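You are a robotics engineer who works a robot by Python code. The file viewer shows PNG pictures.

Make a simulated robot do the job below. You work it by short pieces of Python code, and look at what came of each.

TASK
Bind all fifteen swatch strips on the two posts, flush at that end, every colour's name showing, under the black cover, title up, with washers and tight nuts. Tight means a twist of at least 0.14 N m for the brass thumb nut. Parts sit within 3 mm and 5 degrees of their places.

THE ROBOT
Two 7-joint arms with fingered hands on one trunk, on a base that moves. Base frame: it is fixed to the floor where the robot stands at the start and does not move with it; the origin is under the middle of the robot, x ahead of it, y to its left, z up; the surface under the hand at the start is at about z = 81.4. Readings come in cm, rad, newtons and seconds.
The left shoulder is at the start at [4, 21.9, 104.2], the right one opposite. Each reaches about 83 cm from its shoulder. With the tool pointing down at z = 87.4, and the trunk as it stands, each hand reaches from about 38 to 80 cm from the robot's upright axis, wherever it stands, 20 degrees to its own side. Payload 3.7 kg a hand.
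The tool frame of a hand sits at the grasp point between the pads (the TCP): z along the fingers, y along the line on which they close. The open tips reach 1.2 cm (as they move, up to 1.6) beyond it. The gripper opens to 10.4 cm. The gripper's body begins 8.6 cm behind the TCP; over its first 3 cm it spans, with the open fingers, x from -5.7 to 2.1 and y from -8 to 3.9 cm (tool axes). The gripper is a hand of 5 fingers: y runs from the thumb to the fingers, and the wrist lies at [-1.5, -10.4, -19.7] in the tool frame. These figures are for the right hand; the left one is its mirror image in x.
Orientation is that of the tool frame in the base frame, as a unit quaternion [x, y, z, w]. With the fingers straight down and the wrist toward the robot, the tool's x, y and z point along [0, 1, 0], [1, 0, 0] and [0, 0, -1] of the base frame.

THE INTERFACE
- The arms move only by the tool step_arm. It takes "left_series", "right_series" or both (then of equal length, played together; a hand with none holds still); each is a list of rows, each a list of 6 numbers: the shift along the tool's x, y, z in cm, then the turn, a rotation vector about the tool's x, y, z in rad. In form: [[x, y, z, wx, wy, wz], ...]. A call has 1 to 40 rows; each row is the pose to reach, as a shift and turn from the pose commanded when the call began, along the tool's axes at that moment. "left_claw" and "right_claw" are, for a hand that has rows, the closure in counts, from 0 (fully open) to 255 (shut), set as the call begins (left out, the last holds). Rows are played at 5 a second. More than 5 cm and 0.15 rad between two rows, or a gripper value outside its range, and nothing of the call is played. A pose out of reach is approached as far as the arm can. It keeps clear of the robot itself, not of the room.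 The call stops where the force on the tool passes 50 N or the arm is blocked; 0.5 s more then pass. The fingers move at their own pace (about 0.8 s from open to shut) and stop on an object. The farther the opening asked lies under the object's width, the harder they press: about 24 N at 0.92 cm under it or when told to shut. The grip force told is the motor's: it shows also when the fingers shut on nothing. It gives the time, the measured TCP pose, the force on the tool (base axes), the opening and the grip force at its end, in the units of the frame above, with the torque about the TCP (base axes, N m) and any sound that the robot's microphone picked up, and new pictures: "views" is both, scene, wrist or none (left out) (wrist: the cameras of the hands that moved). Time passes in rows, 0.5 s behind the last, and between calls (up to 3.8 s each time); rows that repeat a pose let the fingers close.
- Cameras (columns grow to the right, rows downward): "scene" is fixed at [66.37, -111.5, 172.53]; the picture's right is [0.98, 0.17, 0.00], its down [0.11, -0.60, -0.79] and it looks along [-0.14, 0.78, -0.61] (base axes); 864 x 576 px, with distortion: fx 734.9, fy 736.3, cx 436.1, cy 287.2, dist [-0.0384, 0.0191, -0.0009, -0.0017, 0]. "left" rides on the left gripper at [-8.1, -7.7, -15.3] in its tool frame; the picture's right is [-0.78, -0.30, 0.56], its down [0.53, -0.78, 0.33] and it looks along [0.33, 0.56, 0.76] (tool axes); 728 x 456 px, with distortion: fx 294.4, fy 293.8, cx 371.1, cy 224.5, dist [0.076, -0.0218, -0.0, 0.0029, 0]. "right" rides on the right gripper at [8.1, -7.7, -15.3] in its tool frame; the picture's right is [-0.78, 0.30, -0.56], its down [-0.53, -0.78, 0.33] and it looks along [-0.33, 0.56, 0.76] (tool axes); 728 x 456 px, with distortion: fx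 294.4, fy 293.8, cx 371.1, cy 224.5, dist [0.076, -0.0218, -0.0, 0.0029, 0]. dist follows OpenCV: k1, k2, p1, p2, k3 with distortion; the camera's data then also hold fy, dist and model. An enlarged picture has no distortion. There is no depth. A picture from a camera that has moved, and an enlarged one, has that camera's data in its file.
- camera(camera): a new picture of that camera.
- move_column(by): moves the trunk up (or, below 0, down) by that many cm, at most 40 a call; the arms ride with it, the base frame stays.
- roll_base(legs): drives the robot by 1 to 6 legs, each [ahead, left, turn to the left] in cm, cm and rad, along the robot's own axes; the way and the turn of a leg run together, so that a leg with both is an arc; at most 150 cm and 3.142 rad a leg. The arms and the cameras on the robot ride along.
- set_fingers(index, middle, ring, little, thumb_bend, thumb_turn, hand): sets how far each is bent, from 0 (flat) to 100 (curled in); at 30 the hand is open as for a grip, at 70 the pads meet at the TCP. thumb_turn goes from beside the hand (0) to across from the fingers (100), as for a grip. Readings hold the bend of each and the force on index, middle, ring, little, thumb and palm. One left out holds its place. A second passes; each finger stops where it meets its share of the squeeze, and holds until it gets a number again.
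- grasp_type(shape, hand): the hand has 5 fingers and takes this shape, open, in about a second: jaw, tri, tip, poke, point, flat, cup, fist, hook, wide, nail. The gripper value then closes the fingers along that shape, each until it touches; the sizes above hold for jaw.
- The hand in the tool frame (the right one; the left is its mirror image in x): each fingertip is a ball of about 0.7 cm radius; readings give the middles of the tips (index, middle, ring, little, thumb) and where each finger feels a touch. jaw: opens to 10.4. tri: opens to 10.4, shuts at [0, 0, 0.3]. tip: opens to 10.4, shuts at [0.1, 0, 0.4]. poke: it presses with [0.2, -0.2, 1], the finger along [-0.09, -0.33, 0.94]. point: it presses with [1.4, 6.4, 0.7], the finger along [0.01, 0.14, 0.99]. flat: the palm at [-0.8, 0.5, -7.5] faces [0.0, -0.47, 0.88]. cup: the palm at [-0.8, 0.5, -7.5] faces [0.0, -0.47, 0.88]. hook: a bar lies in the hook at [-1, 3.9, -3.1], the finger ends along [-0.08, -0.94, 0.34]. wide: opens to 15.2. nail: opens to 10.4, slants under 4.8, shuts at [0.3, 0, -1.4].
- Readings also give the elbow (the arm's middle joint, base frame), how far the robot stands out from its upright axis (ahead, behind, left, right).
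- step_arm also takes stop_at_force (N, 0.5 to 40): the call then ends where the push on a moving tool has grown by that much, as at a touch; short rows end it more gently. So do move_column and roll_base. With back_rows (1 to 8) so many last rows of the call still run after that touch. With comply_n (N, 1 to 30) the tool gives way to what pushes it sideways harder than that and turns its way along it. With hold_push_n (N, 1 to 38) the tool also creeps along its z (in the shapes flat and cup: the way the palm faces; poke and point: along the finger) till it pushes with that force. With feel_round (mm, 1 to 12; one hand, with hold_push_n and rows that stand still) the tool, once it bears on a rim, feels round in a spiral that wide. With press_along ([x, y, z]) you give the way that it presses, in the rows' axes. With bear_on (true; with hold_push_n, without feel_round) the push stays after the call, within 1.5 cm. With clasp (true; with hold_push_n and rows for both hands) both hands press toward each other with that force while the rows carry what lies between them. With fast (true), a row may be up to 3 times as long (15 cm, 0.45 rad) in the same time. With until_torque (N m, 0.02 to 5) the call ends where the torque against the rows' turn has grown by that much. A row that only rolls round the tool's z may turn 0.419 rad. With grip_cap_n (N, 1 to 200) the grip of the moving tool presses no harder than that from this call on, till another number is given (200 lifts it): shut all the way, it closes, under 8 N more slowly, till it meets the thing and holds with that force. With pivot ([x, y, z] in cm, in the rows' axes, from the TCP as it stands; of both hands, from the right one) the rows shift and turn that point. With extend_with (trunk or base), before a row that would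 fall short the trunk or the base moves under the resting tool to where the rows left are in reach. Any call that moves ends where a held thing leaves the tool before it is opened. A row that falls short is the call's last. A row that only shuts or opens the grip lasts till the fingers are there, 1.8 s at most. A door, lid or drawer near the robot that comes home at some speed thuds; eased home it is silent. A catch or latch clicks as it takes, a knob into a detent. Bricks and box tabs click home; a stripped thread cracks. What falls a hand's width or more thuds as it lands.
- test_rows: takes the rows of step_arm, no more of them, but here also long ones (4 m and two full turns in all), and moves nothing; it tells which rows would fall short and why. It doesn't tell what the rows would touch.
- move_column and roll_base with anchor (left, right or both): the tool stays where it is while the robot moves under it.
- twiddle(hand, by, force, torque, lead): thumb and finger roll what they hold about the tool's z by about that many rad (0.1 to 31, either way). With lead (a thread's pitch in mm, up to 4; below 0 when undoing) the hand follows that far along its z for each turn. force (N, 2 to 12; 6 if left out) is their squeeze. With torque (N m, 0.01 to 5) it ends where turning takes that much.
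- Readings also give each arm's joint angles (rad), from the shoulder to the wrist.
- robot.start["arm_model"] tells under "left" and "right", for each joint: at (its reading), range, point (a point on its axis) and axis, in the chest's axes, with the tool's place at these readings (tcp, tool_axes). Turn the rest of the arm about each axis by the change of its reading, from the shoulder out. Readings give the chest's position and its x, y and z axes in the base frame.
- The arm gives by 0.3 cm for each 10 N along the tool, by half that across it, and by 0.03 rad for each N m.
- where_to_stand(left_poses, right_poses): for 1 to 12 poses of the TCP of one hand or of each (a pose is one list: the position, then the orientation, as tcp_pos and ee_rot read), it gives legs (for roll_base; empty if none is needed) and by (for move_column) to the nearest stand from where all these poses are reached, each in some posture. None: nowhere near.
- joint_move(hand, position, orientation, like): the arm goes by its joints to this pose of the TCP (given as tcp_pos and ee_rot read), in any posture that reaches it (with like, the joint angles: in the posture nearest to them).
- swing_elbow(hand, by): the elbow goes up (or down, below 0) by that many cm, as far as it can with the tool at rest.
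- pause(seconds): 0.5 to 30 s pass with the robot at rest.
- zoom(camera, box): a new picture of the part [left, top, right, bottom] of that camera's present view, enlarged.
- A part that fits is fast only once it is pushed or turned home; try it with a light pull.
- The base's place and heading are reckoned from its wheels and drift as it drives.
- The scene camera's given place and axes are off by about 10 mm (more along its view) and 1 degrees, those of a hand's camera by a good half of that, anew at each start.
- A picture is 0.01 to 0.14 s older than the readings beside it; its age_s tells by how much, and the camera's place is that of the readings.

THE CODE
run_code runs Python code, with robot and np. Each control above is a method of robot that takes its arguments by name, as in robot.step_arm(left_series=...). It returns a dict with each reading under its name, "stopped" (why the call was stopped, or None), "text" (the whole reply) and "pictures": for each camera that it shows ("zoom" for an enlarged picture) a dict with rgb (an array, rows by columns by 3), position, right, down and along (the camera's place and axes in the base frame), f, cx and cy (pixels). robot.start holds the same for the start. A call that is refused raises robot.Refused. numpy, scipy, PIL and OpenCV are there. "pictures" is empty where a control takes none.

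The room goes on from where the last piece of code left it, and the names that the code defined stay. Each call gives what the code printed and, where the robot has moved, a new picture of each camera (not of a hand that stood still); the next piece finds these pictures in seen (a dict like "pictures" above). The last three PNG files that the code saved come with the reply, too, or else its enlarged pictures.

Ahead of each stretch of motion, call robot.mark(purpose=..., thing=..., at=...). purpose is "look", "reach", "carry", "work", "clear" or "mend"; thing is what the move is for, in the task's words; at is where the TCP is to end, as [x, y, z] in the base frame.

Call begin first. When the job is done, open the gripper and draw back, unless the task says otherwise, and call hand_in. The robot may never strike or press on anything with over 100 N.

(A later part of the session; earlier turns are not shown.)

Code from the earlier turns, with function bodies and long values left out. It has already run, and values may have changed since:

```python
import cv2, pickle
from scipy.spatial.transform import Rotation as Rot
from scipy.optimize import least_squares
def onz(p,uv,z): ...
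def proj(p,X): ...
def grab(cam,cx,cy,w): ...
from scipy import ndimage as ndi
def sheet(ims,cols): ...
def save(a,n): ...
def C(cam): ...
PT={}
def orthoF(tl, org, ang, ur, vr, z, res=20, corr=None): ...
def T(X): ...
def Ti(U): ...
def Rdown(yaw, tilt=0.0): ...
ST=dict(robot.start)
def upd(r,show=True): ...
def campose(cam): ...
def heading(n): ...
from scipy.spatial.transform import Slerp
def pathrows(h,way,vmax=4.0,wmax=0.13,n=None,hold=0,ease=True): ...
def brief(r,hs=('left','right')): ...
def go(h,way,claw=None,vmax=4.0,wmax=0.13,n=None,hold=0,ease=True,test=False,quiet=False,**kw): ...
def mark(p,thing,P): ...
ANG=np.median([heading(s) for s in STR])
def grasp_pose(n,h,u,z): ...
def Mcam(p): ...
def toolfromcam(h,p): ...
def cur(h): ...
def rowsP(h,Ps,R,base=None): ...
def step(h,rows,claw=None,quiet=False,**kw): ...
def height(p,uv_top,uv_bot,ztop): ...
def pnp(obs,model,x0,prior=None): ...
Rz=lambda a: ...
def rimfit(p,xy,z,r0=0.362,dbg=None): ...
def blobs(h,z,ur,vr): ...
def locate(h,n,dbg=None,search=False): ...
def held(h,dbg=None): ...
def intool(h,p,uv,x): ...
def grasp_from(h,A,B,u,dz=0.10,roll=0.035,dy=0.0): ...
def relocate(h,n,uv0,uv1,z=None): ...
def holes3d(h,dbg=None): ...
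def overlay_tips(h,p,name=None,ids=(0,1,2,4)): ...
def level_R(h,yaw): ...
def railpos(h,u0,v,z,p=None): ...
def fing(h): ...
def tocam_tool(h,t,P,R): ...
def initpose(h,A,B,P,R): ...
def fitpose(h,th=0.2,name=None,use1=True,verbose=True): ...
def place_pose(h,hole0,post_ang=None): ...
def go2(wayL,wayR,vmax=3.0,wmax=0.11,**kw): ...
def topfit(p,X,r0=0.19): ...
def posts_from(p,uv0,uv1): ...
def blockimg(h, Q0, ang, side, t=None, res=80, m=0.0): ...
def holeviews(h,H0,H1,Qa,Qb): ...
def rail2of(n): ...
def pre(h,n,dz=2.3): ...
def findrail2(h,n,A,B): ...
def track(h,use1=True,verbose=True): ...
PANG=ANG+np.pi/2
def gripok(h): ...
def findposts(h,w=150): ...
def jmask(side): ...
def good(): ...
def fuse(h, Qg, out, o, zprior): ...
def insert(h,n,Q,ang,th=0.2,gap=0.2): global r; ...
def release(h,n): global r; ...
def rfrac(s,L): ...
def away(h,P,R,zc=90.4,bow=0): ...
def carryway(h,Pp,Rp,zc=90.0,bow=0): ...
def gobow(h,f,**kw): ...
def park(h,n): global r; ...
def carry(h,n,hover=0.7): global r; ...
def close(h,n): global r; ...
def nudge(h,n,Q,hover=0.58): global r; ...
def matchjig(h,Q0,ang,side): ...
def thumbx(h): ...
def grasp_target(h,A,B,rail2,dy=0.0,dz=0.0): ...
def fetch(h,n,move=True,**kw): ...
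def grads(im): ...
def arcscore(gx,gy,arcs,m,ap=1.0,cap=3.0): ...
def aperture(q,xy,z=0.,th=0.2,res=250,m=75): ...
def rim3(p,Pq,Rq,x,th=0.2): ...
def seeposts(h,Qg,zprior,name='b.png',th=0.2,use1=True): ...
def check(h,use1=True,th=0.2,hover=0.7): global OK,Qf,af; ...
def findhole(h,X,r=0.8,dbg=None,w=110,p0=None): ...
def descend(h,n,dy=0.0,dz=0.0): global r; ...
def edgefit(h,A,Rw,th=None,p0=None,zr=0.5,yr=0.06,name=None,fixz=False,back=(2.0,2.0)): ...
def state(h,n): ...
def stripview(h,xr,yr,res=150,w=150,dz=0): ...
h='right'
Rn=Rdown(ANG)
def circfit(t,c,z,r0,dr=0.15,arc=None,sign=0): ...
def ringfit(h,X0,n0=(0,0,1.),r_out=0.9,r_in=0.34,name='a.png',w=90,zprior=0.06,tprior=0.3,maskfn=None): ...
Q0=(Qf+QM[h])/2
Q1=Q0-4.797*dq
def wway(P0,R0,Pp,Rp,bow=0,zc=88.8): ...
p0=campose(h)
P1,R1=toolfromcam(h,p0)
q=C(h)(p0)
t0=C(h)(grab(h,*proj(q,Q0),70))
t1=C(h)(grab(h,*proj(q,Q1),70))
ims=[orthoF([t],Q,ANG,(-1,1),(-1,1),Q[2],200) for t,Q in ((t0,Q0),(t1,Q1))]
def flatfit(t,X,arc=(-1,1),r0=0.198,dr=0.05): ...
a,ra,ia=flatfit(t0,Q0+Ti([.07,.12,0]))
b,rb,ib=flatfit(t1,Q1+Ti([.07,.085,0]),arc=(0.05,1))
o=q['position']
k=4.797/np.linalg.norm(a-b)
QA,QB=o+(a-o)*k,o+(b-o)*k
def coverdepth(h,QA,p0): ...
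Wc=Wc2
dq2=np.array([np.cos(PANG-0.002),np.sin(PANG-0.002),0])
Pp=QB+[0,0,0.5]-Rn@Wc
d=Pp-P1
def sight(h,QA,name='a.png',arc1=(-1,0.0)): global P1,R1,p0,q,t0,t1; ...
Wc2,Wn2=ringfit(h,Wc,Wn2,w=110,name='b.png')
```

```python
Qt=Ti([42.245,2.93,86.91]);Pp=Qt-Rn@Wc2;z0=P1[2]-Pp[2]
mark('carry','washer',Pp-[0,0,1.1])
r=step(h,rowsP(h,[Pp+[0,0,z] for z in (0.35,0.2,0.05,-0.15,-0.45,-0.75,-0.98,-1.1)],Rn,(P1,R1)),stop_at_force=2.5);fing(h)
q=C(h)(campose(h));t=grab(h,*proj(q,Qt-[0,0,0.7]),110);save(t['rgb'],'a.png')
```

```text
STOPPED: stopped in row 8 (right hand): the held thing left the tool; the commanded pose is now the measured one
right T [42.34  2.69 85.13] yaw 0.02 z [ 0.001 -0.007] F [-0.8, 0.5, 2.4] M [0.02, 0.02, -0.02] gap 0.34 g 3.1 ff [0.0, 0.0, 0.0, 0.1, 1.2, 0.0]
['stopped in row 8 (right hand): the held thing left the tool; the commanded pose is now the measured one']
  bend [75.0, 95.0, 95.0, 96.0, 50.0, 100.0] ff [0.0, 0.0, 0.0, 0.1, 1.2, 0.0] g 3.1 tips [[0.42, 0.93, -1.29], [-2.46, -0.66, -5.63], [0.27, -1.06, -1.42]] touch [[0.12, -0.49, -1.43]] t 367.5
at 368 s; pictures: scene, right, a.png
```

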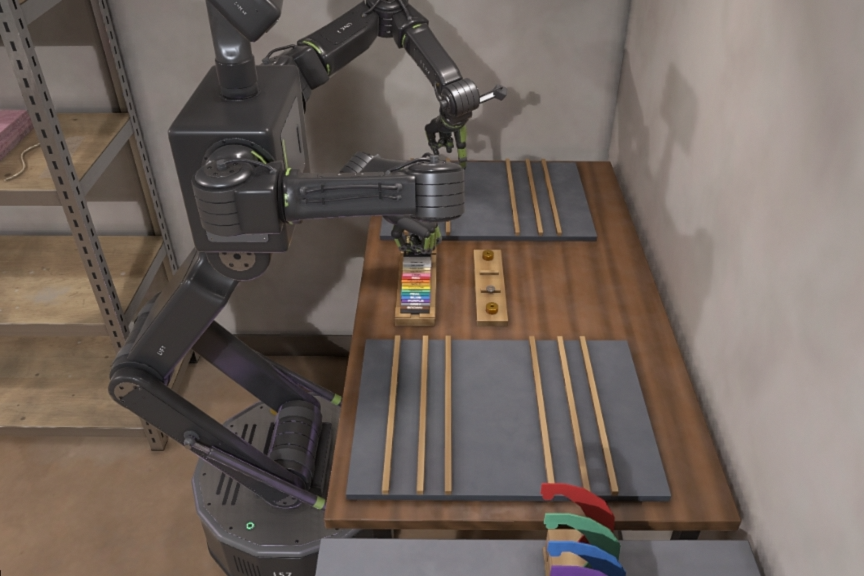

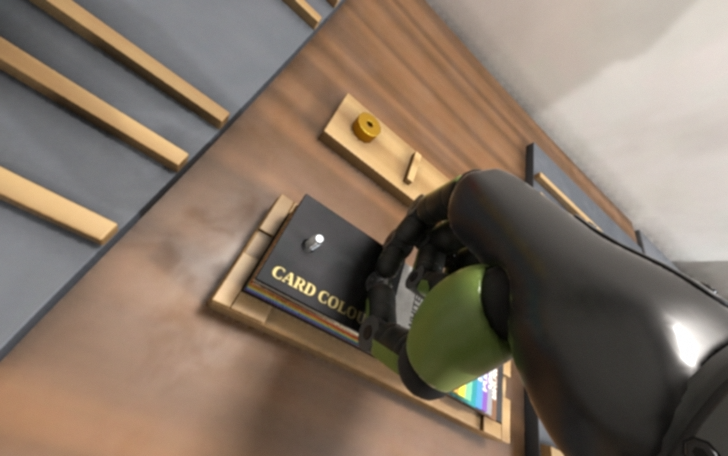

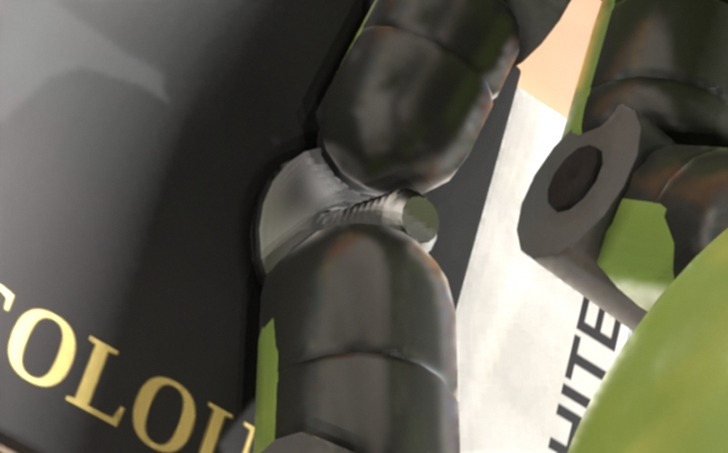

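```python
mark('clear','washer',cur(h)[0]+[0,0,3])
r=step(h,[[0,0,-0.05,0,0,0]],claw=190,grip_cap_n=30);fing(h)
P0,R0=cur(h);Pn=PT['wR']+Ti([0.02,0.05,0])-Rn@np.array([0.22,-0.05,0]);Pn[2]=84.2;mark('reach','washer',Pn)
d=Pn-P0
r=go(h,[(P0+[0,0,1.8],R0),(P0+d*0.15+[0,0,3.0],Rn),(P0+d*0.55+[0,0,2.8],Rn),(P0+d*0.93+[0,0,1.0],Rn),(Pn,Rn)],vmax=3,test=True);fing(h)
p0=campose(h);P1,R1=toolfromcam(h,p0);q=C(h)(p0)
t=C(h)(grab(h,*proj(q,PT['wR']),110));save(t['rgb'],'a.png');save(orthoF([t],PT['wR'],ANG,(-2.5,2.5),(-2.5,2.5),82.39,120),'b.png')
z=robot.zoom(camera='scene',box=[380,225,470,285]);save(z['pictures']['zoom']['rgb'],'c.png')
```

```text
right T [42.36  2.67 85.09] yaw -0.02 z [-0.    -0.008] F [-0.9, 0.2, 0.6] M [0.04, -0.01, -0.01] gap 2.62 g 0.0 ff [0.0, 0.0, 0.1, 0.0, 0.0, 0.1]
  bend [71.0, 93.0, 95.0, 96.0, 50.0, 100.0] ff [0.0, 0.0, 0.1, 0.0, 0.0, 0.1] g 0.0 tips [[0.23, 1.99, -1.42], [-2.52, -0.63, -5.5], [0.14, -2.12, -1.47]] touch [] t 368.5
right T [57.19 -5.21 84.13] yaw 0.06 z [-0.    -0.001] F [0.1, -0.8, 0.1] M [0.02, -0.02, -0.02] gap 2.67 g 0.1 ff [0.0, 0.0, 0.1, 0.0, 0.1, 0.1]
  bend [71.0, 93.0, 95.0, 96.0, 50.0, 100.0] ff [0.0, 0.0, 0.1, 0.0, 0.1, 0.1] g 0.1 tips [[0.23, 1.99, -1.42], [-2.52, -0.63, -5.5], [0.14, -2.12, -1.47]] touch [] t 370.5
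at 371 s; pictures: scene, right, a.png, b.png, c.png
```

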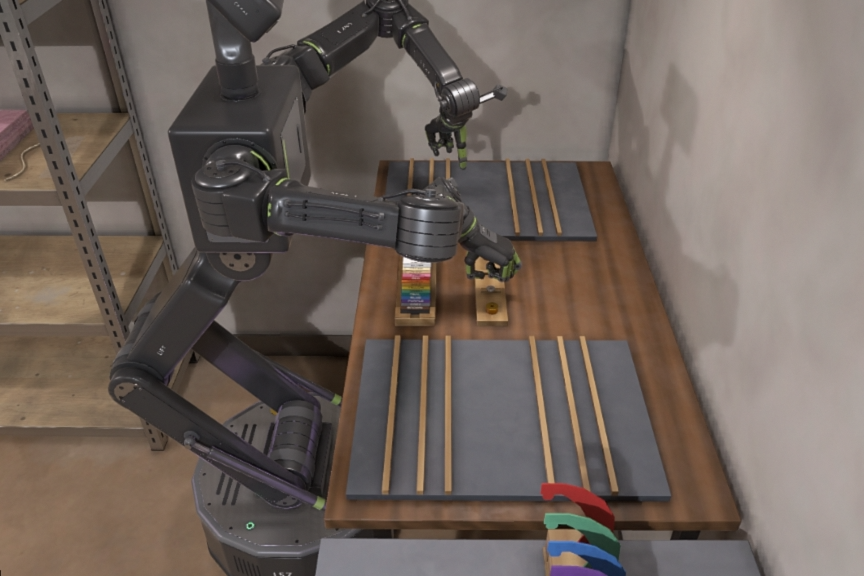

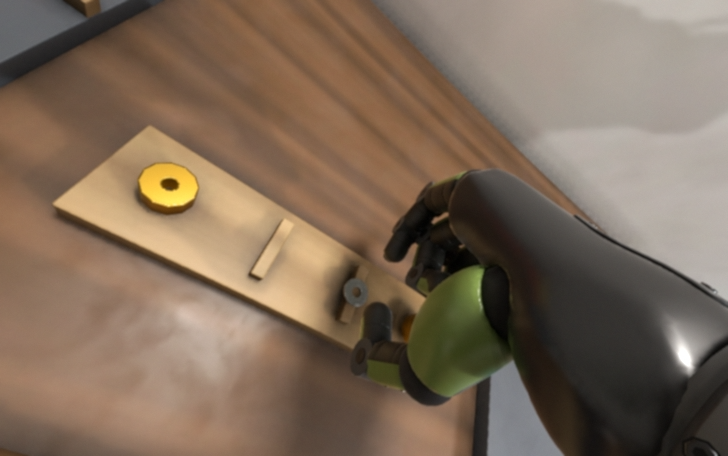

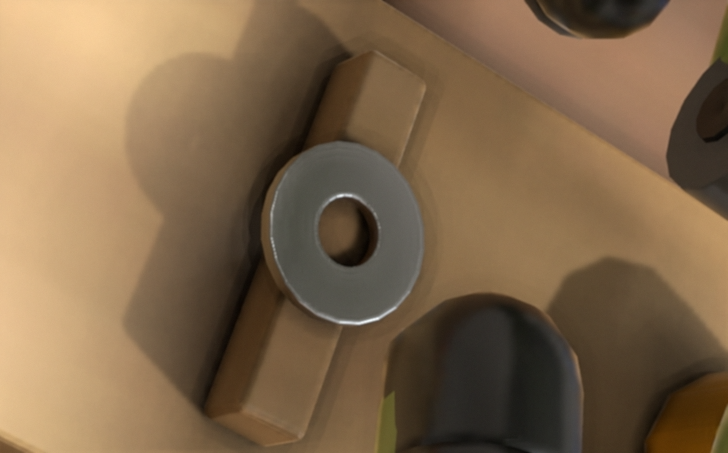

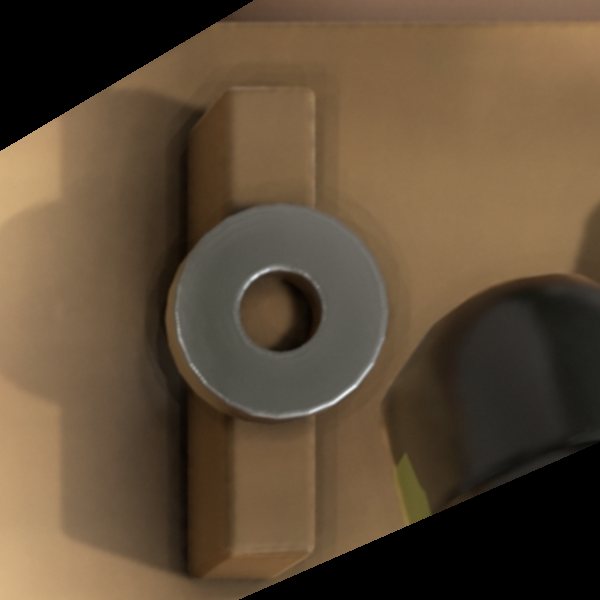

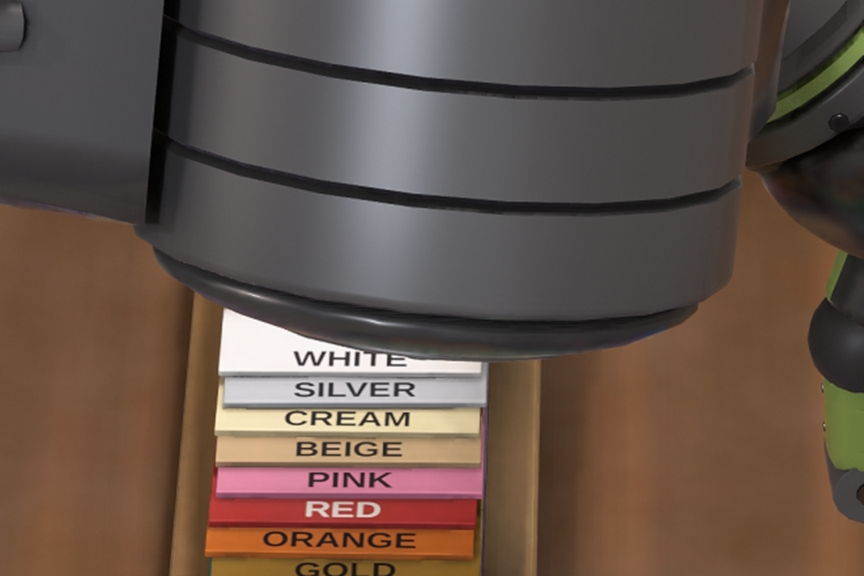

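```python
W,rr,inl=circfit(t,PT['wR']+Ti([-0.1,0.15,0]),82.39,0.9,dr=0.2);print(T(W),rr,inl,'in tool',R1.T@(W-P1))
o=q['position'];W=o+(W-o)*(0.5+0.5*0.893/rr);print(T(W));PT['wR']=W
Pn=W-Rn@np.array([0.24,-0.06,0]);Pn[2]=W[2]-0.86+0.3
mark('reach','washer',Pn-[0,0,0.3]);d=Pn-P1
r=step(h,rowsP(h,[P1+np.r_[d[:2]*a_,d[2]*s] for a_,s in ((.5,.15),(1,.4),(1,.65),(1,.87),(1,1))],Rn,(P1,R1)),stop_at_force=3);fing(h)
assert not r['stopped']
p0=campose(h);P1,R1=toolfromcam(h,p0);q=C(h)(p0);t=C(h)(grab(h,*proj(q,W),110));save(t['rgb'],'a.png')
W2,rr,inl=circfit(t,W,W[2],0.9,dr=0.25,arc=(-1,0.6));print(rr,inl,'in tool',R1.T@(W2-P1))
```

```text
[57.086 -4.923 82.39 ] 0.890173887448196 0.9 in tool [ 0.291 -0.103  1.744]
[57.097 -4.936 82.364]
right T [57.12 -5.1  81.91] yaw -0.02 z [-0.003  0.001] F [-0.4, -0.6, 0.3] M [-0.01, -0.01, -0.02] gap 2.67 g 0.0 ff [0.1, 0.0, 0.1, 0.0, 0.1, 0.0]
  bend [71.0, 93.0, 95.0, 96.0, 50.0, 100.0] ff [0.1, 0.0, 0.1, 0.0, 0.1, 0.0] g 0.0 tips [[0.23, 1.99, -1.42], [-2.52, -0.63, -5.5], [0.14, -2.12, -1.47]] touch [] t 372.0
0.8979777596677511 0.873015873015873 in tool [ 0.145  0.008 -0.451]
at 372 s; pictures: scene, right, a.png
```

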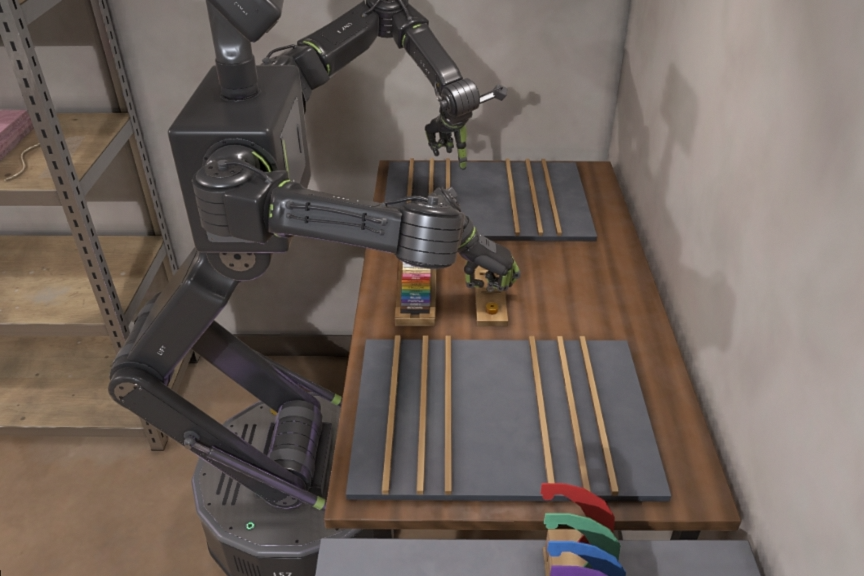

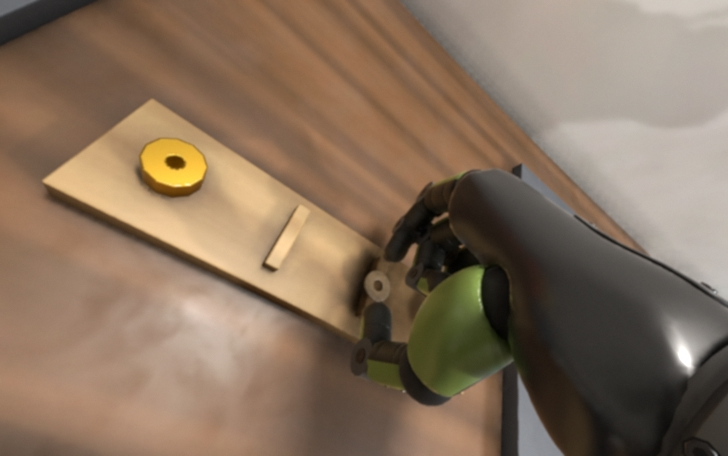

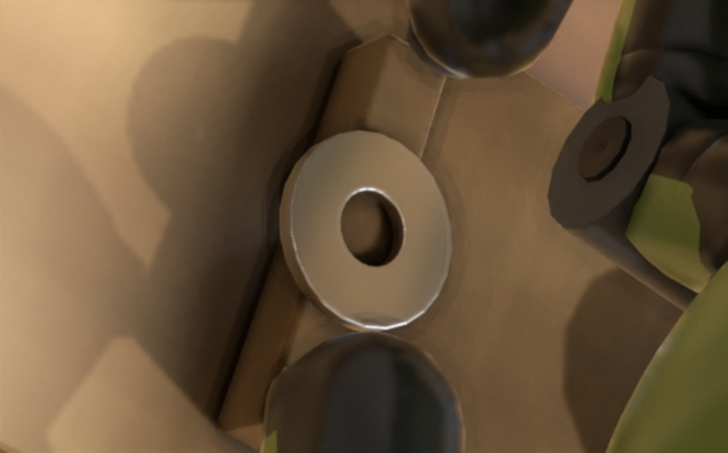

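```python
r=step(h,[[-0.05,0.04,0.1,0,0,0]]*4,hold_push_n=3);fing(h)
assert not r['stopped'] and ST['right_force'][2]>1.5
r=step(h,[[0]*6]*5,claw=255,grip_cap_n=5,hold_push_n=3);fing(h)
assert 1.0<ST['right_finger_gap']<1.5
Wc,Wn=ringfit(h,[0.2,-0.08,-0.86],name='b.png',tprior=0.005,zprior=0.2)
mark('carry','washer',Ti([42.2,7.5,86.8]))
r=step(h,[[0,0,-z,0,0,0] for z in (.4,1.2,2.0)]);fing(h)
Wc2,Wn2=ringfit(h,Wc,Wn)
```

```text
right T [57.19 -5.13 81.48] yaw -0.05 z [-0.002  0.001] F [0.0, 0.4, 3.4] M [0.02, 0.01, -0.03] gap 2.7 g 0.1 ff [1.6, 0.0, 0.1, 0.0, 0.8, 0.0]
  bend [71.0, 93.0, 95.0, 96.0, 50.0, 100.0] ff [1.6, 0.0, 0.1, 0.0, 0.8, 0.0] g 0.1 tips [[0.23, 1.99, -1.42], [-2.52, -0.63, -5.5], [0.14, -2.12, -1.47]] touch [[0.61, 1.63, -0.66], [0.22, -2.17, -0.65]] t 373.3
right T [57.15 -5.16 81.49] yaw -0.03 z [-0.002  0.001] F [-0.8, -0.3, 3.5] M [-0.04, -0.07, -0.01] gap 1.3 g 4.7 ff [7.7, 0.1, 0.0, 0.1, 5.8, 0.0]
  bend [74.0, 97.0, 98.0, 99.0, 50.0, 100.0] ff [7.7, 0.1, 0.0, 0.1, 5.8, 0.0] g 4.7 tips [[0.22, 1.23, -1.43], [-2.59, -0.65, -5.96], [0.28, -1.56, -1.44]] touch [[0.31, 1.12, -0.67], [0.29, -0.96, -0.78]] t 374.8
ring [ 0.238 -0.064 -0.885] normal [-0.001  0.001  1.   ] inl 0.96 of 94
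right T [57.14 -5.2  83.21] yaw 0.09 z [-0.003  0.001] F [0.2, -0.7, -0.3] M [0.0, -0.04, 0.02] gap 1.23 g 3.2 ff [3.5, 0.0, 0.0, 0.0, 3.5, 0.0]
  bend [73.0, 98.0, 100.0, 100.0, 50.0, 100.0] ff [3.5, 0.0, 0.0, 0.0, 3.5, 0.0] g 3.2 tips [[0.22, 1.23, -1.43], [-2.46, -0.67, -6.22], [0.28, -1.56, -1.44]] touch [[0.15, 0.79, -0.69], [0.31, -1.01, -0.8]] t 375.9
ring [ 0.272 -0.043 -0.884] normal [0.023 0.016 1.   ] inl 0.80 of 97
at 376 s; pictures: scene, right, b.png, a.png
```

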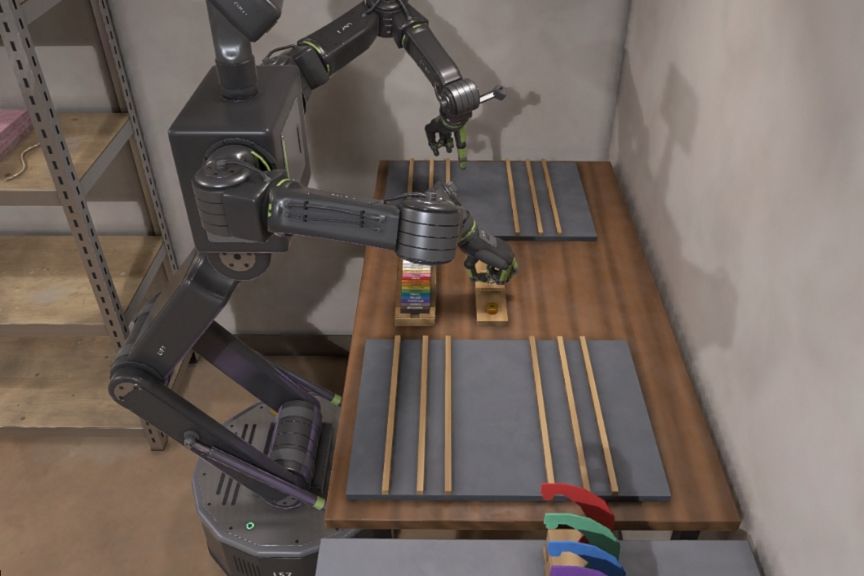

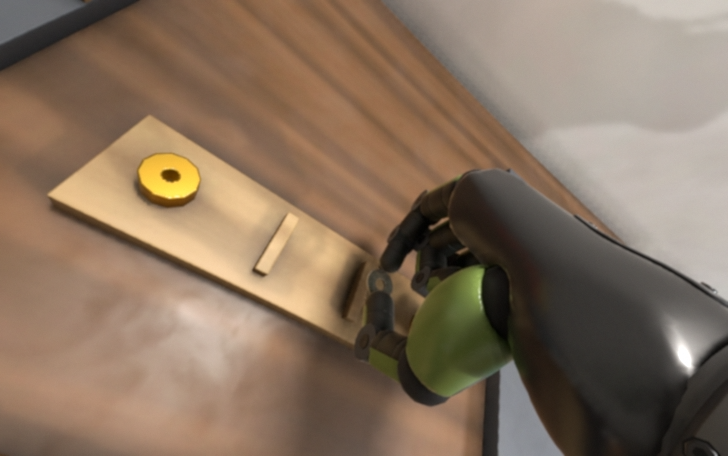

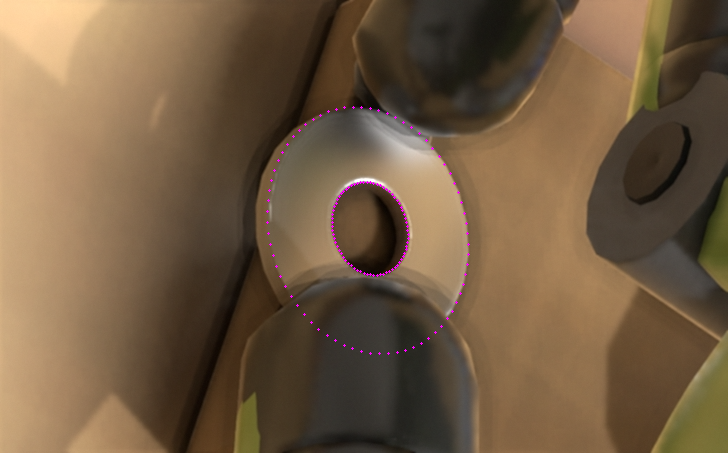

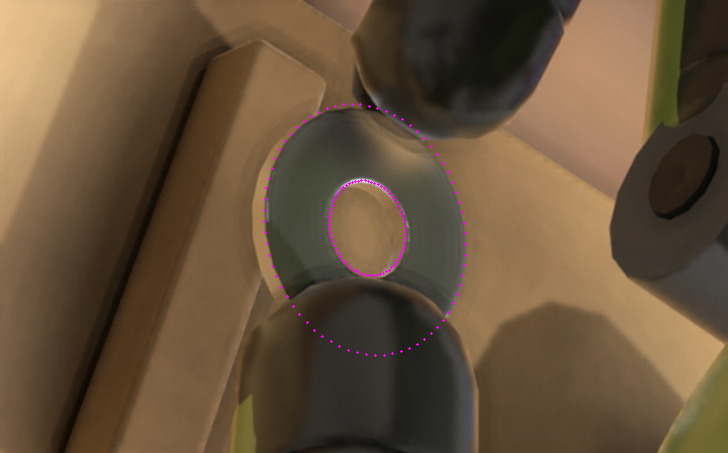

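```python
p0=campose(h);P1,R1=toolfromcam(h,p0);qq=tocam_tool(h,C(h)(p0),P1,R1)
t=tocam_tool(h,C(h)(grab(h,385,290,160)),P1,R1);im=t['rgb'].copy()
for k,(dx,dy,hz) in enumerate([(0,0,2.3),(0.5,0,2.3),(0.7,0.5,2.3),(1.0,0.6,2.0)]):
    for x in (0,-4.797):
        u=proj(t,Wc2+[x+dx,dy,hz]);cv2.circle(im,(int(u[0]),int(u[1])),14,[(255,0,255),(0,255,255),(255,0,0),(0,0,255)][k],1)
save(im,'a.png')
```

```text
at 376 s; pictures: a.png
```

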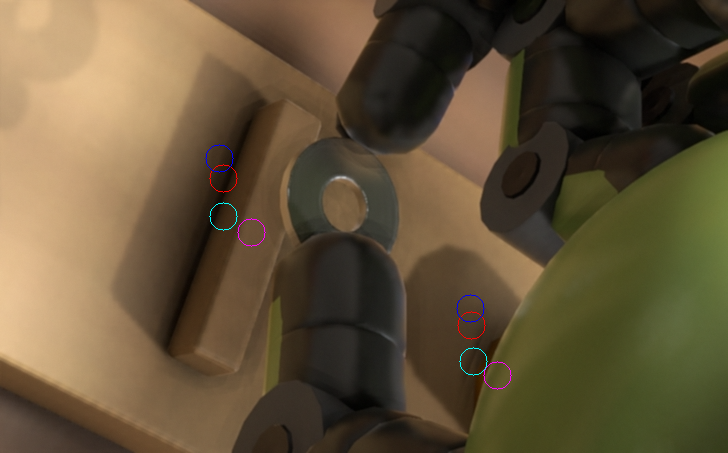

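```python
Wc=Wc2;Q0=Ti([42.22,7.75,86.9]);P0,R0=cur(h);Pp=Q0-Rn@(Wc+[0.9,0.4,2.0]);mark('carry','washer',Pp)
r=go(h,wway(P0,R0,Pp,Rn),vmax=2.8,test=True);fing(h)
Wc2,Wn2=ringfit(h,Wc,Wn2,w=110,name='b.png');sight(h,Q0)
print(T(P1+R1@Wc2))
```

```text
right T [41.87  6.56 88.2 ] yaw -0.08 z [-0.001 -0.002] F [-1.1, 0.0, -0.3] M [0.03, -0.01, 0.0] gap 1.23 g 3.5 ff [3.2, 0.1, 0.0, 0.0, 3.2, 0.1]
  bend [73.0, 97.0, 99.0, 100.0, 50.0, 100.0] ff [3.2, 0.1, 0.0, 0.0, 3.2, 0.1] g 3.5 tips [[0.22, 1.23, -1.43], [-2.53, -0.61, -6.05], [0.28, -1.56, -1.44]] touch [[0.24, 0.72, -0.81], [0.34, -1.01, -0.77]] t 378.2
ring [ 0.28  -0.052 -0.883] normal [0.014 0.001 1.   ] inl 0.93 of 95
[41.82   6.84  89.084]
at 378 s; pictures: scene, right, b.png, a.png
```

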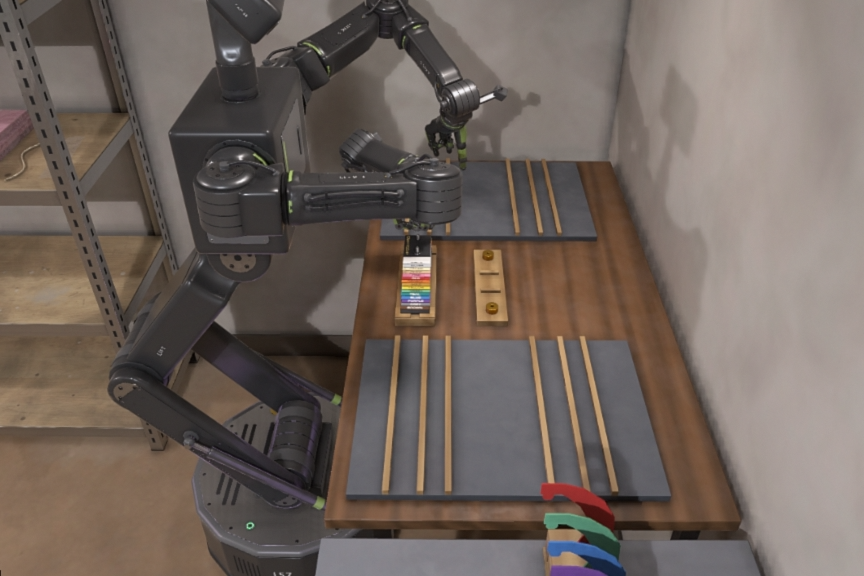

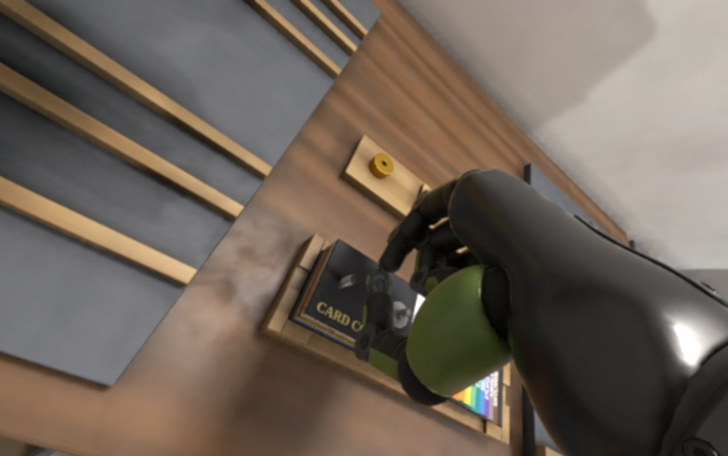

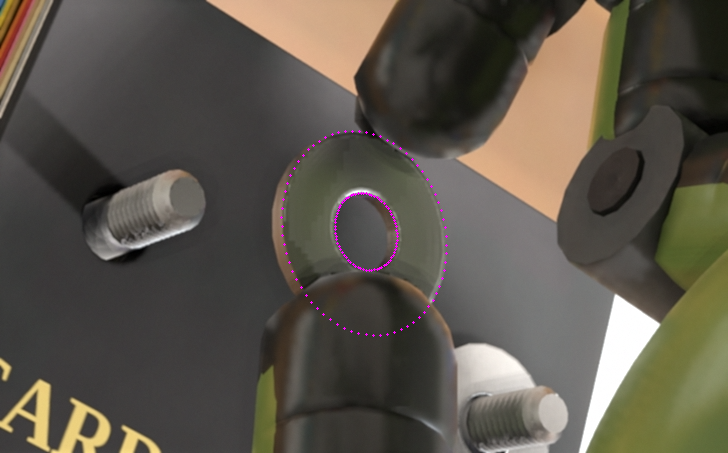

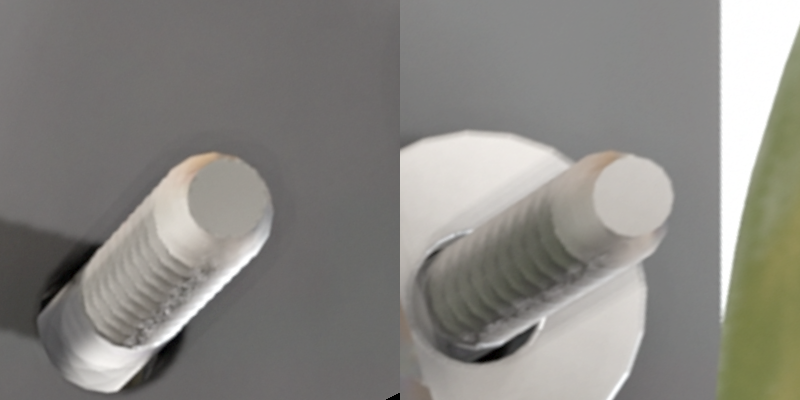

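```python
def twoposts(QA,g0=(0,0),g1=(0,0),arc0=(-1,1),arc1=(-1,1)):
    a,ra,ia=flatfit(t0,QA+Ti([*g0,0]),arc=arc0);b,rb,ib=flatfit(t1,QA-4.797*dq2+Ti([*g1,0]),arc=arc1)
    o=q['position'];k=4.797/np.linalg.norm(a-b);A,B=o+(a-o)*k,o+(b-o)*k
    print('flats',round(ra,3),ia,round(rb,3),ib,'k',round(k,4),T(A),T(B),round(np.arctan2(*(A-B)[[1,0]])-PANG,4));return A,B
QA,QB=twoposts(Q0,(0.02,-0.14),(0.02,-0.165))
Wc=Wc2;Pp=QA+[0,0,0.48]-Rn@Wc;mark('carry','washer',QA-[0,0,1.0]-Rn@Wc);d=Pp-P1;zrel=QA[2]-P1[2]-d[2]
r=step(h,rowsP(h,[P1+np.r_[d[:2]*a_,d[2]*s] for a_,s in ((.45,.2),(.9,.55),(1,.85),(1,1))],Rn,(P1,R1)),stop_at_force=2)
Wc2,Wn2=ringfit(h,Wc,Wn2,w=110,name='b.png');sight(h,QA)
print(T(P1+R1@Wc2),'post z by relative move',P1[2]+zrel)
```

```text
flats 0.207 0.5555555555555556 0.199 0.9722222222222222 k 0.9954 [42.193  7.639 86.974] [42.194  2.842 86.974] 0.0002
right T [42.35  7.52 86.52] yaw 0.0 z [0.004 0.   ] F [0.3, -0.2, -0.7] M [0.02, -0.03, 0.0] gap 1.23 g 2.9 ff [3.1, 0.1, 0.0, 0.0, 3.2, 0.0]
ring [ 0.281 -0.052 -0.881] normal [ 0.01  -0.001  1.   ] inl 0.91 of 95
[42.292  7.799 87.4  ] post z by relative move 86.92212195781345
at 379 s; pictures: scene, right, b.png, a.png
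```

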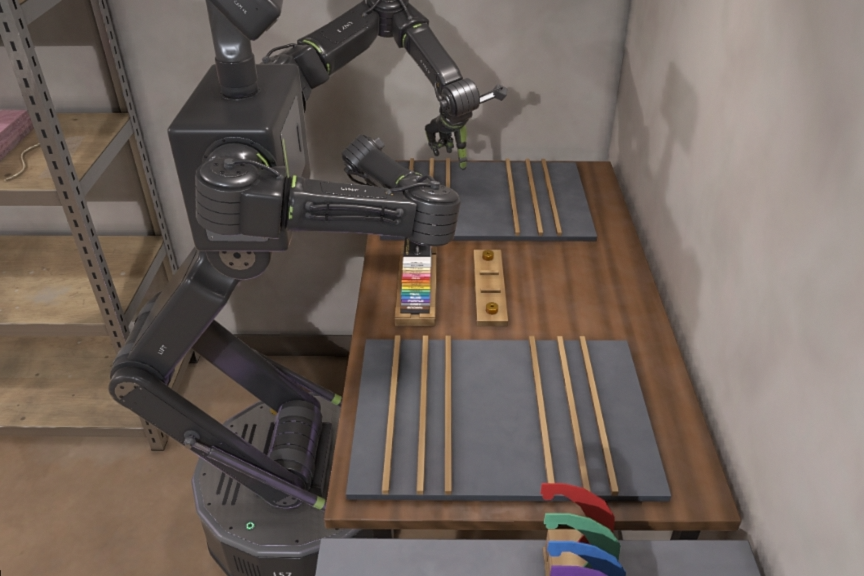

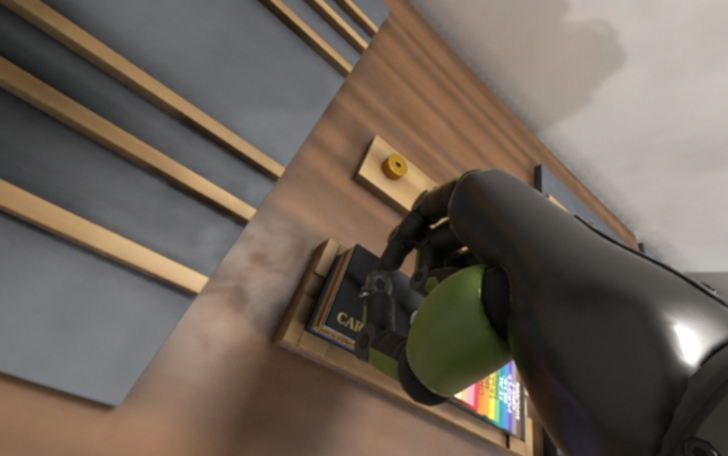

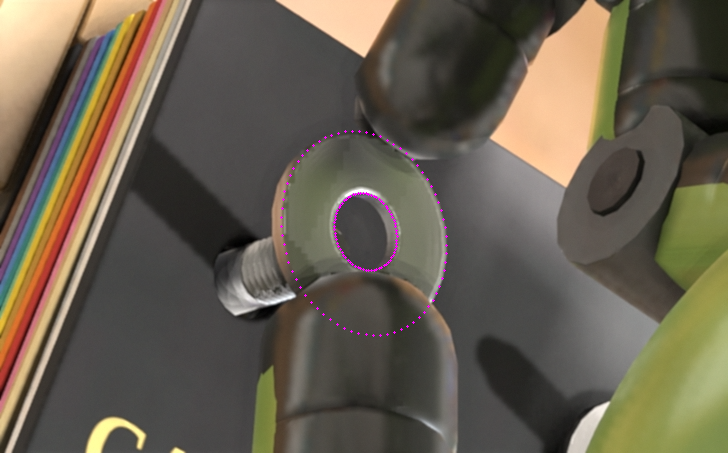

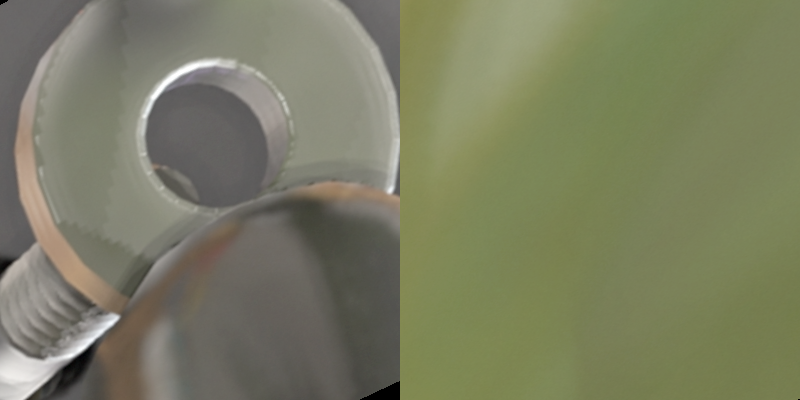

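```python
Qt=Ti([42.195,7.82,86.92]);Pp=Qt-Rn@Wc2
mark('carry','washer',Pp-[0,0,1.05])
r=step(h,rowsP(h,[Pp+[0,0,z] for z in (0.36,0.22,0.05,-0.15,-0.45,-0.75,-0.95,-1.05)],Rn,(P1,R1)),stop_at_force=2.5);fing(h)
q=C(h)(campose(h));t=grab(h,*proj(q,Qt-[0,0,0.7]),110);save(t['rgb'],'a.png')
```

```text
STOPPED: stopped in row 6 (right hand): the held thing left the tool; the commanded pose is now the measured one
right T [42.12  7.53 85.79] yaw 0.03 z [ 0.005 -0.   ] F [1.1, 0.2, 1.0] M [-0.02, 0.01, 0.01] gap 0.12 g 0.1 ff [1.3, 0.1, 0.0, 0.1, 0.1, 0.1]
['stopped in row 6 (right hand): the held thing left the tool; the commanded pose is now the measured one']
  bend [75.0, 93.0, 95.0, 96.0, 50.0, 100.0] ff [1.3, 0.1, 0.0, 0.1, 0.1, 0.1] g 0.1 tips [[0.57, 0.71, -1.27], [-2.37, -0.64, -5.54], [0.24, -0.95, -1.48]] touch [[0.33, 0.27, -0.95]] t 381.0
at 381 s; pictures: scene, right, a.png
```

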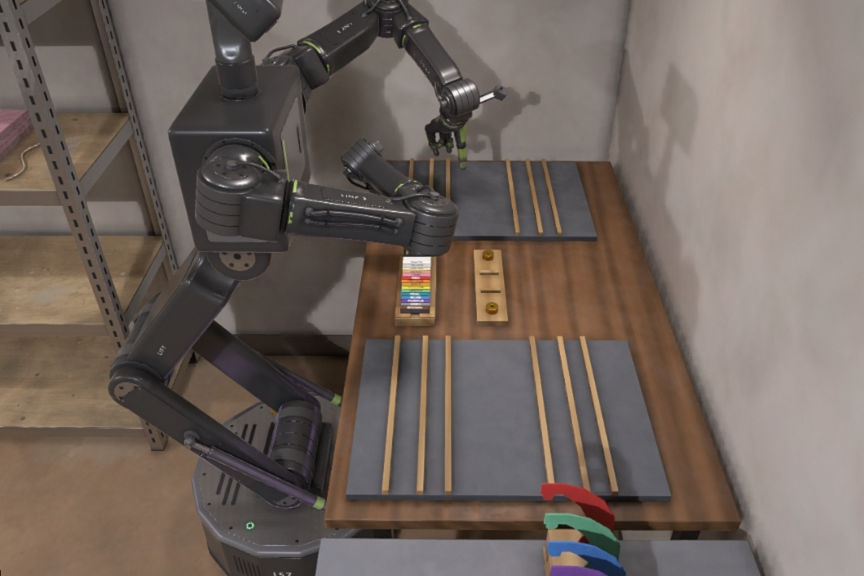

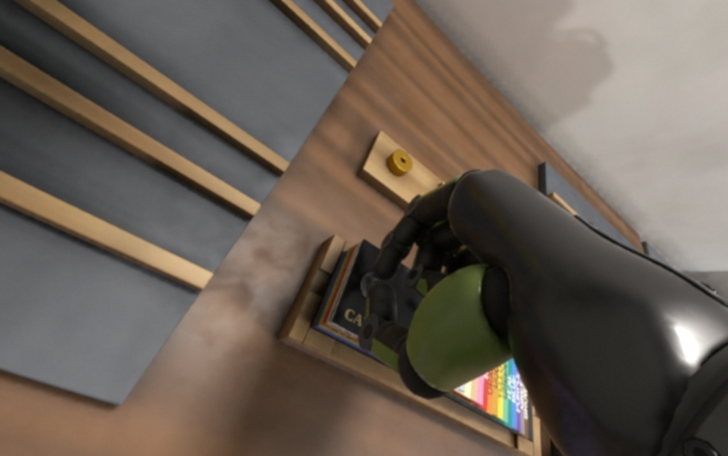

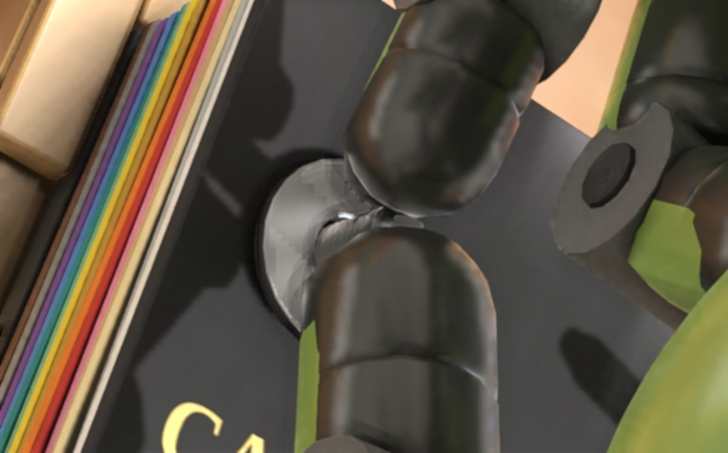

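```python
mark('clear','washer',cur(h)[0]+[0,0,3])
r=step(h,[[0,0,-0.05,0,0,0]],claw=190,grip_cap_n=30)
q=C(h)(campose(h));t=grab(h,*proj(q,Qt-[0,0,0.7]),110);save(t['rgb'],'b.png')
P0,R0=cur(h);Pn=Ti([57.15,6.9,86.2]);mark('reach','brass thumb nut',Pn);d=Pn-P0
r=go(h,[(P0+[0,0,1.6],R0),(P0+d*0.15+[0,0,2.4],Rn),(P0+d*0.55+[0,0,2.0],Rn),(Pn,Rn)],vmax=3,test=True)
r=upd(robot.grasp_type(shape='tip',hand=h));print(ST['right_bend'],ST['right_fingertips'],ST['right_finger_gap'])
p0=campose(h);P1,R1=toolfromcam(h,p0);q=C(h)(p0)
t=C(h)(grab(h,*proj(q,PT['nutL']),90));save(t['rgb'],'a.png')
```

```text
right T [42.09  7.53 85.81] yaw 0.05 z [0.005 0.   ] F [-0.4, 0.4, 0.0] M [0.01, 0.02, 0.03] gap 2.8 g 0.0 ff [0.1, 0.1, 0.0, 0.0, 0.0, 0.0]
right T [57.21  6.91 86.17] yaw 0.16 z [ 0.001 -0.003] F [0.1, -0.5, -0.5] M [-0.01, 0.04, -0.01] gap 2.8 g 0.1 ff [0.1, 0.0, 0.0, 0.0, 0.0, 0.1]
[30.0, 93.0, 95.0, 96.0, 31.0, 97.0] [[-0.03, 5.75, 0.17], [-0.92, -0.36, -4.77], [-2.49, -0.67, -5.51], [-3.61, -0.74, -6.18], [0.24, -5.91, 0.31]] 10.21
at 385 s; pictures: scene, right, b.png, a.png
```

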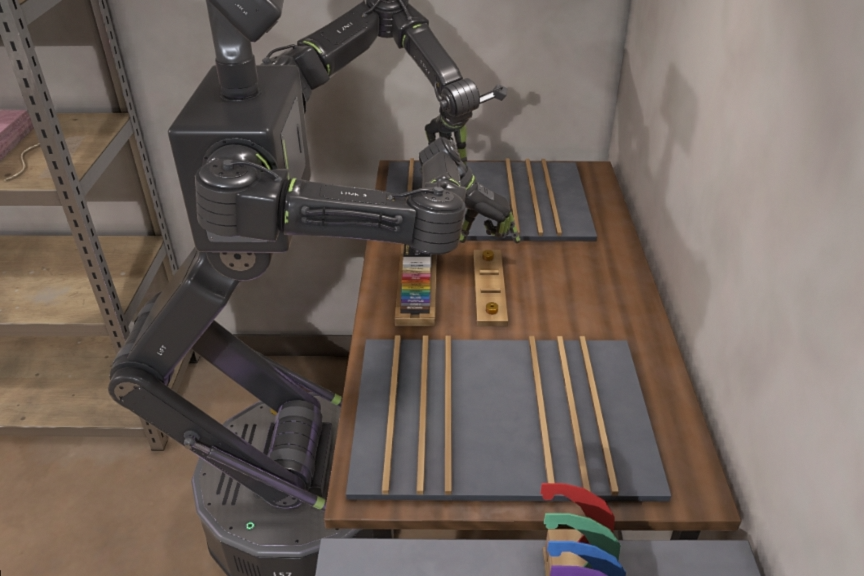

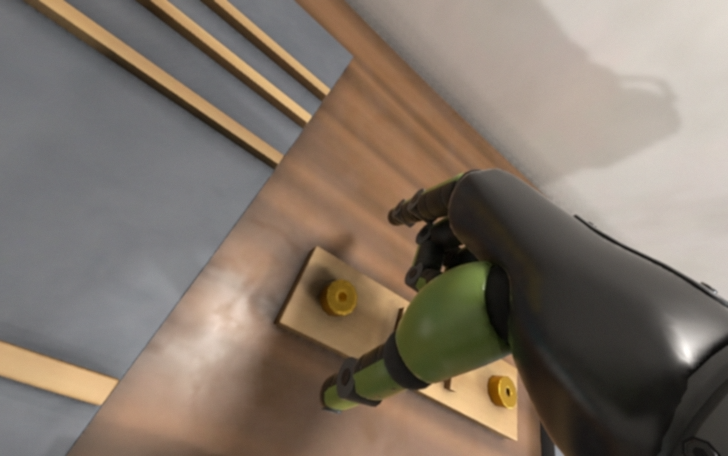

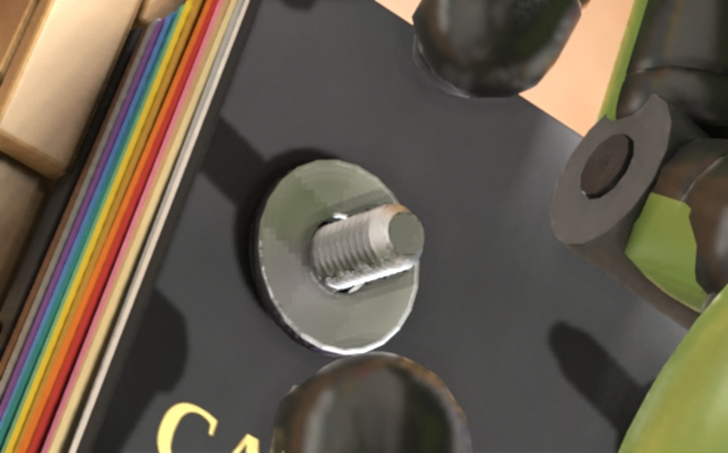

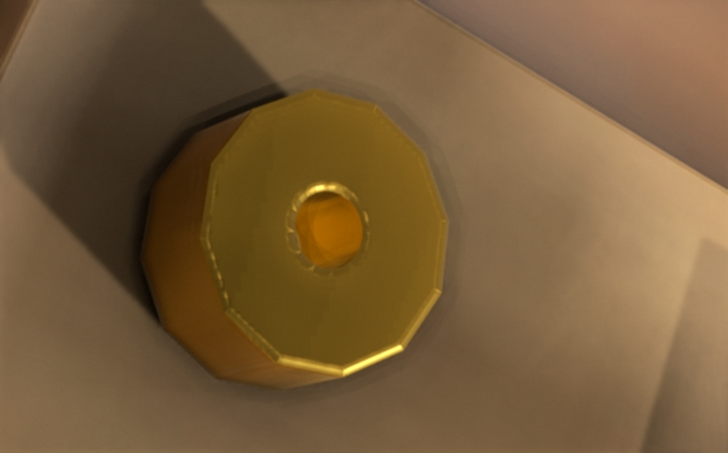

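```python
def polyfit(t,c,z,ap=1.15,dr=0.12,arc=(-1,0.15),vis=None):
    img=cv2.GaussianBlur(t['rgb'].astype(np.float32),(0,0),1.0);xy=np.array(c[:2],float)
    an=np.arange(180)*np.pi/90;D=np.stack([np.cos(an),np.sin(an)],1);to=t['position'][:2]-xy;to/=np.linalg.norm(to);D=D[(D@to>=arc[0])&(D@to<=arc[1])]
    rs=np.arange(ap-dr,ap+dr+0.04,0.004);uv=proj(t,np.concatenate([xy+D[:,None,:]*rs[None,:,None],np.full((len(D),len(rs),1),z)],-1)).astype(np.float32)
    g=np.linalg.norm(ndi.gaussian_filter1d(cv2.remap(img,uv[...,0],uv[...,1],cv2.INTER_LINEAR),2,axis=1,order=1),axis=2);pts=xy+D*rs[g.argmax(1)][:,None]
    def f(x):
        d=pts-x[:2];a=(np.arctan2(d[:,1],d[:,0])-x[3]+np.pi/12)%(np.pi/6)-np.pi/12;return (np.linalg.norm(d,axis=1)*np.cos(a)-x[2])/0.008
    s=min((least_squares(f,np.r_[xy,ap,ph],loss='cauchy') for ph in np.arange(6)*np.pi/36),key=lambda s:s.cost)
    return np.r_[s.x[:2],z],s.x[2],(s.x[3]-ANG+np.pi/12)%(np.pi/6)-np.pi/12,np.mean(np.abs(f(s.x))<2)
c=onz(t,(327,232),82.65)
N,apo,ph,inl=polyfit(t,c,82.62);print(T(N),apo,np.degrees(ph),inl)
c1,rr,inl=circfit(t,c,82.65,0.34,dr=0.1);print(T(c1),rr,inl)
save(orthoF([t],N,ANG,(-2.2,2.2),(-2.2,2.2),82.62,140),'b.png');print(T(q['position']))
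```

```text
[57.039  7.266 82.62 ] 1.1913871411339376 -14.899254329144501 0.8888888888888888
[57.039  7.277 82.65 ] 0.3284314477523706 0.9333333333333333
[ 50.035  15.182 101.037]
at 385 s; pictures: b.png
```

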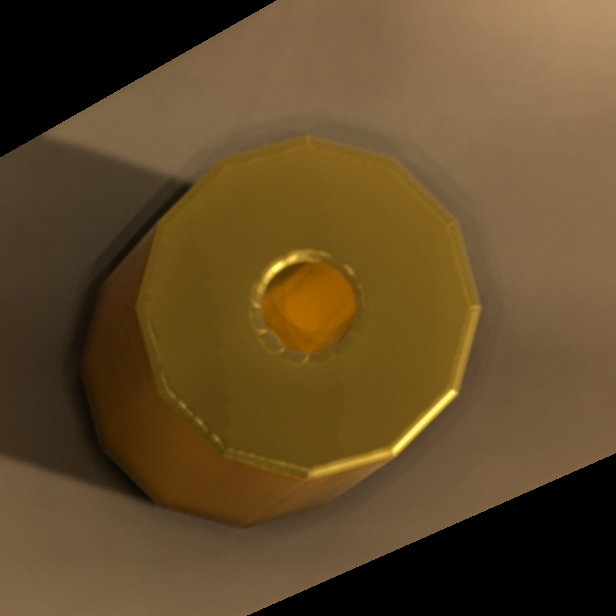

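```python
PT['nutL']=N;Rg=Rdown(ANG+np.radians(15));Pn=N-Rg@np.array([0.1,-0.05,0]);Pn[2]=82.68
mark('reach','brass thumb nut',Pn);d=Pn-P1;sl=Slerp([0,1],Rot.from_matrix([R1,Rg]))
ss=(.06,.2,.42,.65,.85,.96,1);aa=(.25,.55,.85,1,1,1,1)
rows=[rowsP(h,[P1+np.r_[d[:2]*a_,d[2]*s]],sl(a_).as_matrix(),(P1,R1))[0] for a_,s in zip(aa,ss)]
r=step(h,rows,claw=165,stop_at_force=3);fing(h);print(ST['right_fingertips'])
p0=campose(h);P1,R1=toolfromcam(h,p0);q=C(h)(p0);t=C(h)(grab(h,*proj(q,N),130));save(t['rgb'],'a.png')
N2,apo,ph,inl=polyfit(t,N,82.62,dr=0.25);print(T(N2),apo,np.degrees(ph),inl,'in tool',R1.T@(N2-P1))
```

```text
right T [57.08  7.13 82.8 ] yaw 15.03 z [-0.001 -0.001] F [0.7, -0.1, -0.6] M [-0.02, 0.0, 0.01] gap 3.75 g 0.0 ff [0.0, 0.0, 0.1, 0.0, 0.1, 0.0]
  bend [56.0, 93.0, 95.0, 96.0, 55.0, 100.0] ff [0.0, 0.0, 0.1, 0.0, 0.1, 0.0] g 0.0 tips [[0.1, 2.51, 0.39], [-2.5, -0.69, -5.55], [0.0, -2.59, 0.36]] touch [] t 386.8
[[0.1, 2.51, 0.39], [-0.92, -0.36, -4.77], [-2.5, -0.69, -5.55], [-3.61, -0.74, -6.18], [0.0, -2.59, 0.36]]
[56.941  7.089 82.62 ] 1.2037752521594758 -14.59705734025017 0.9090909090909091 in tool [-0.004 -0.141  0.176]
at 387 s; pictures: scene, right, a.png
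```

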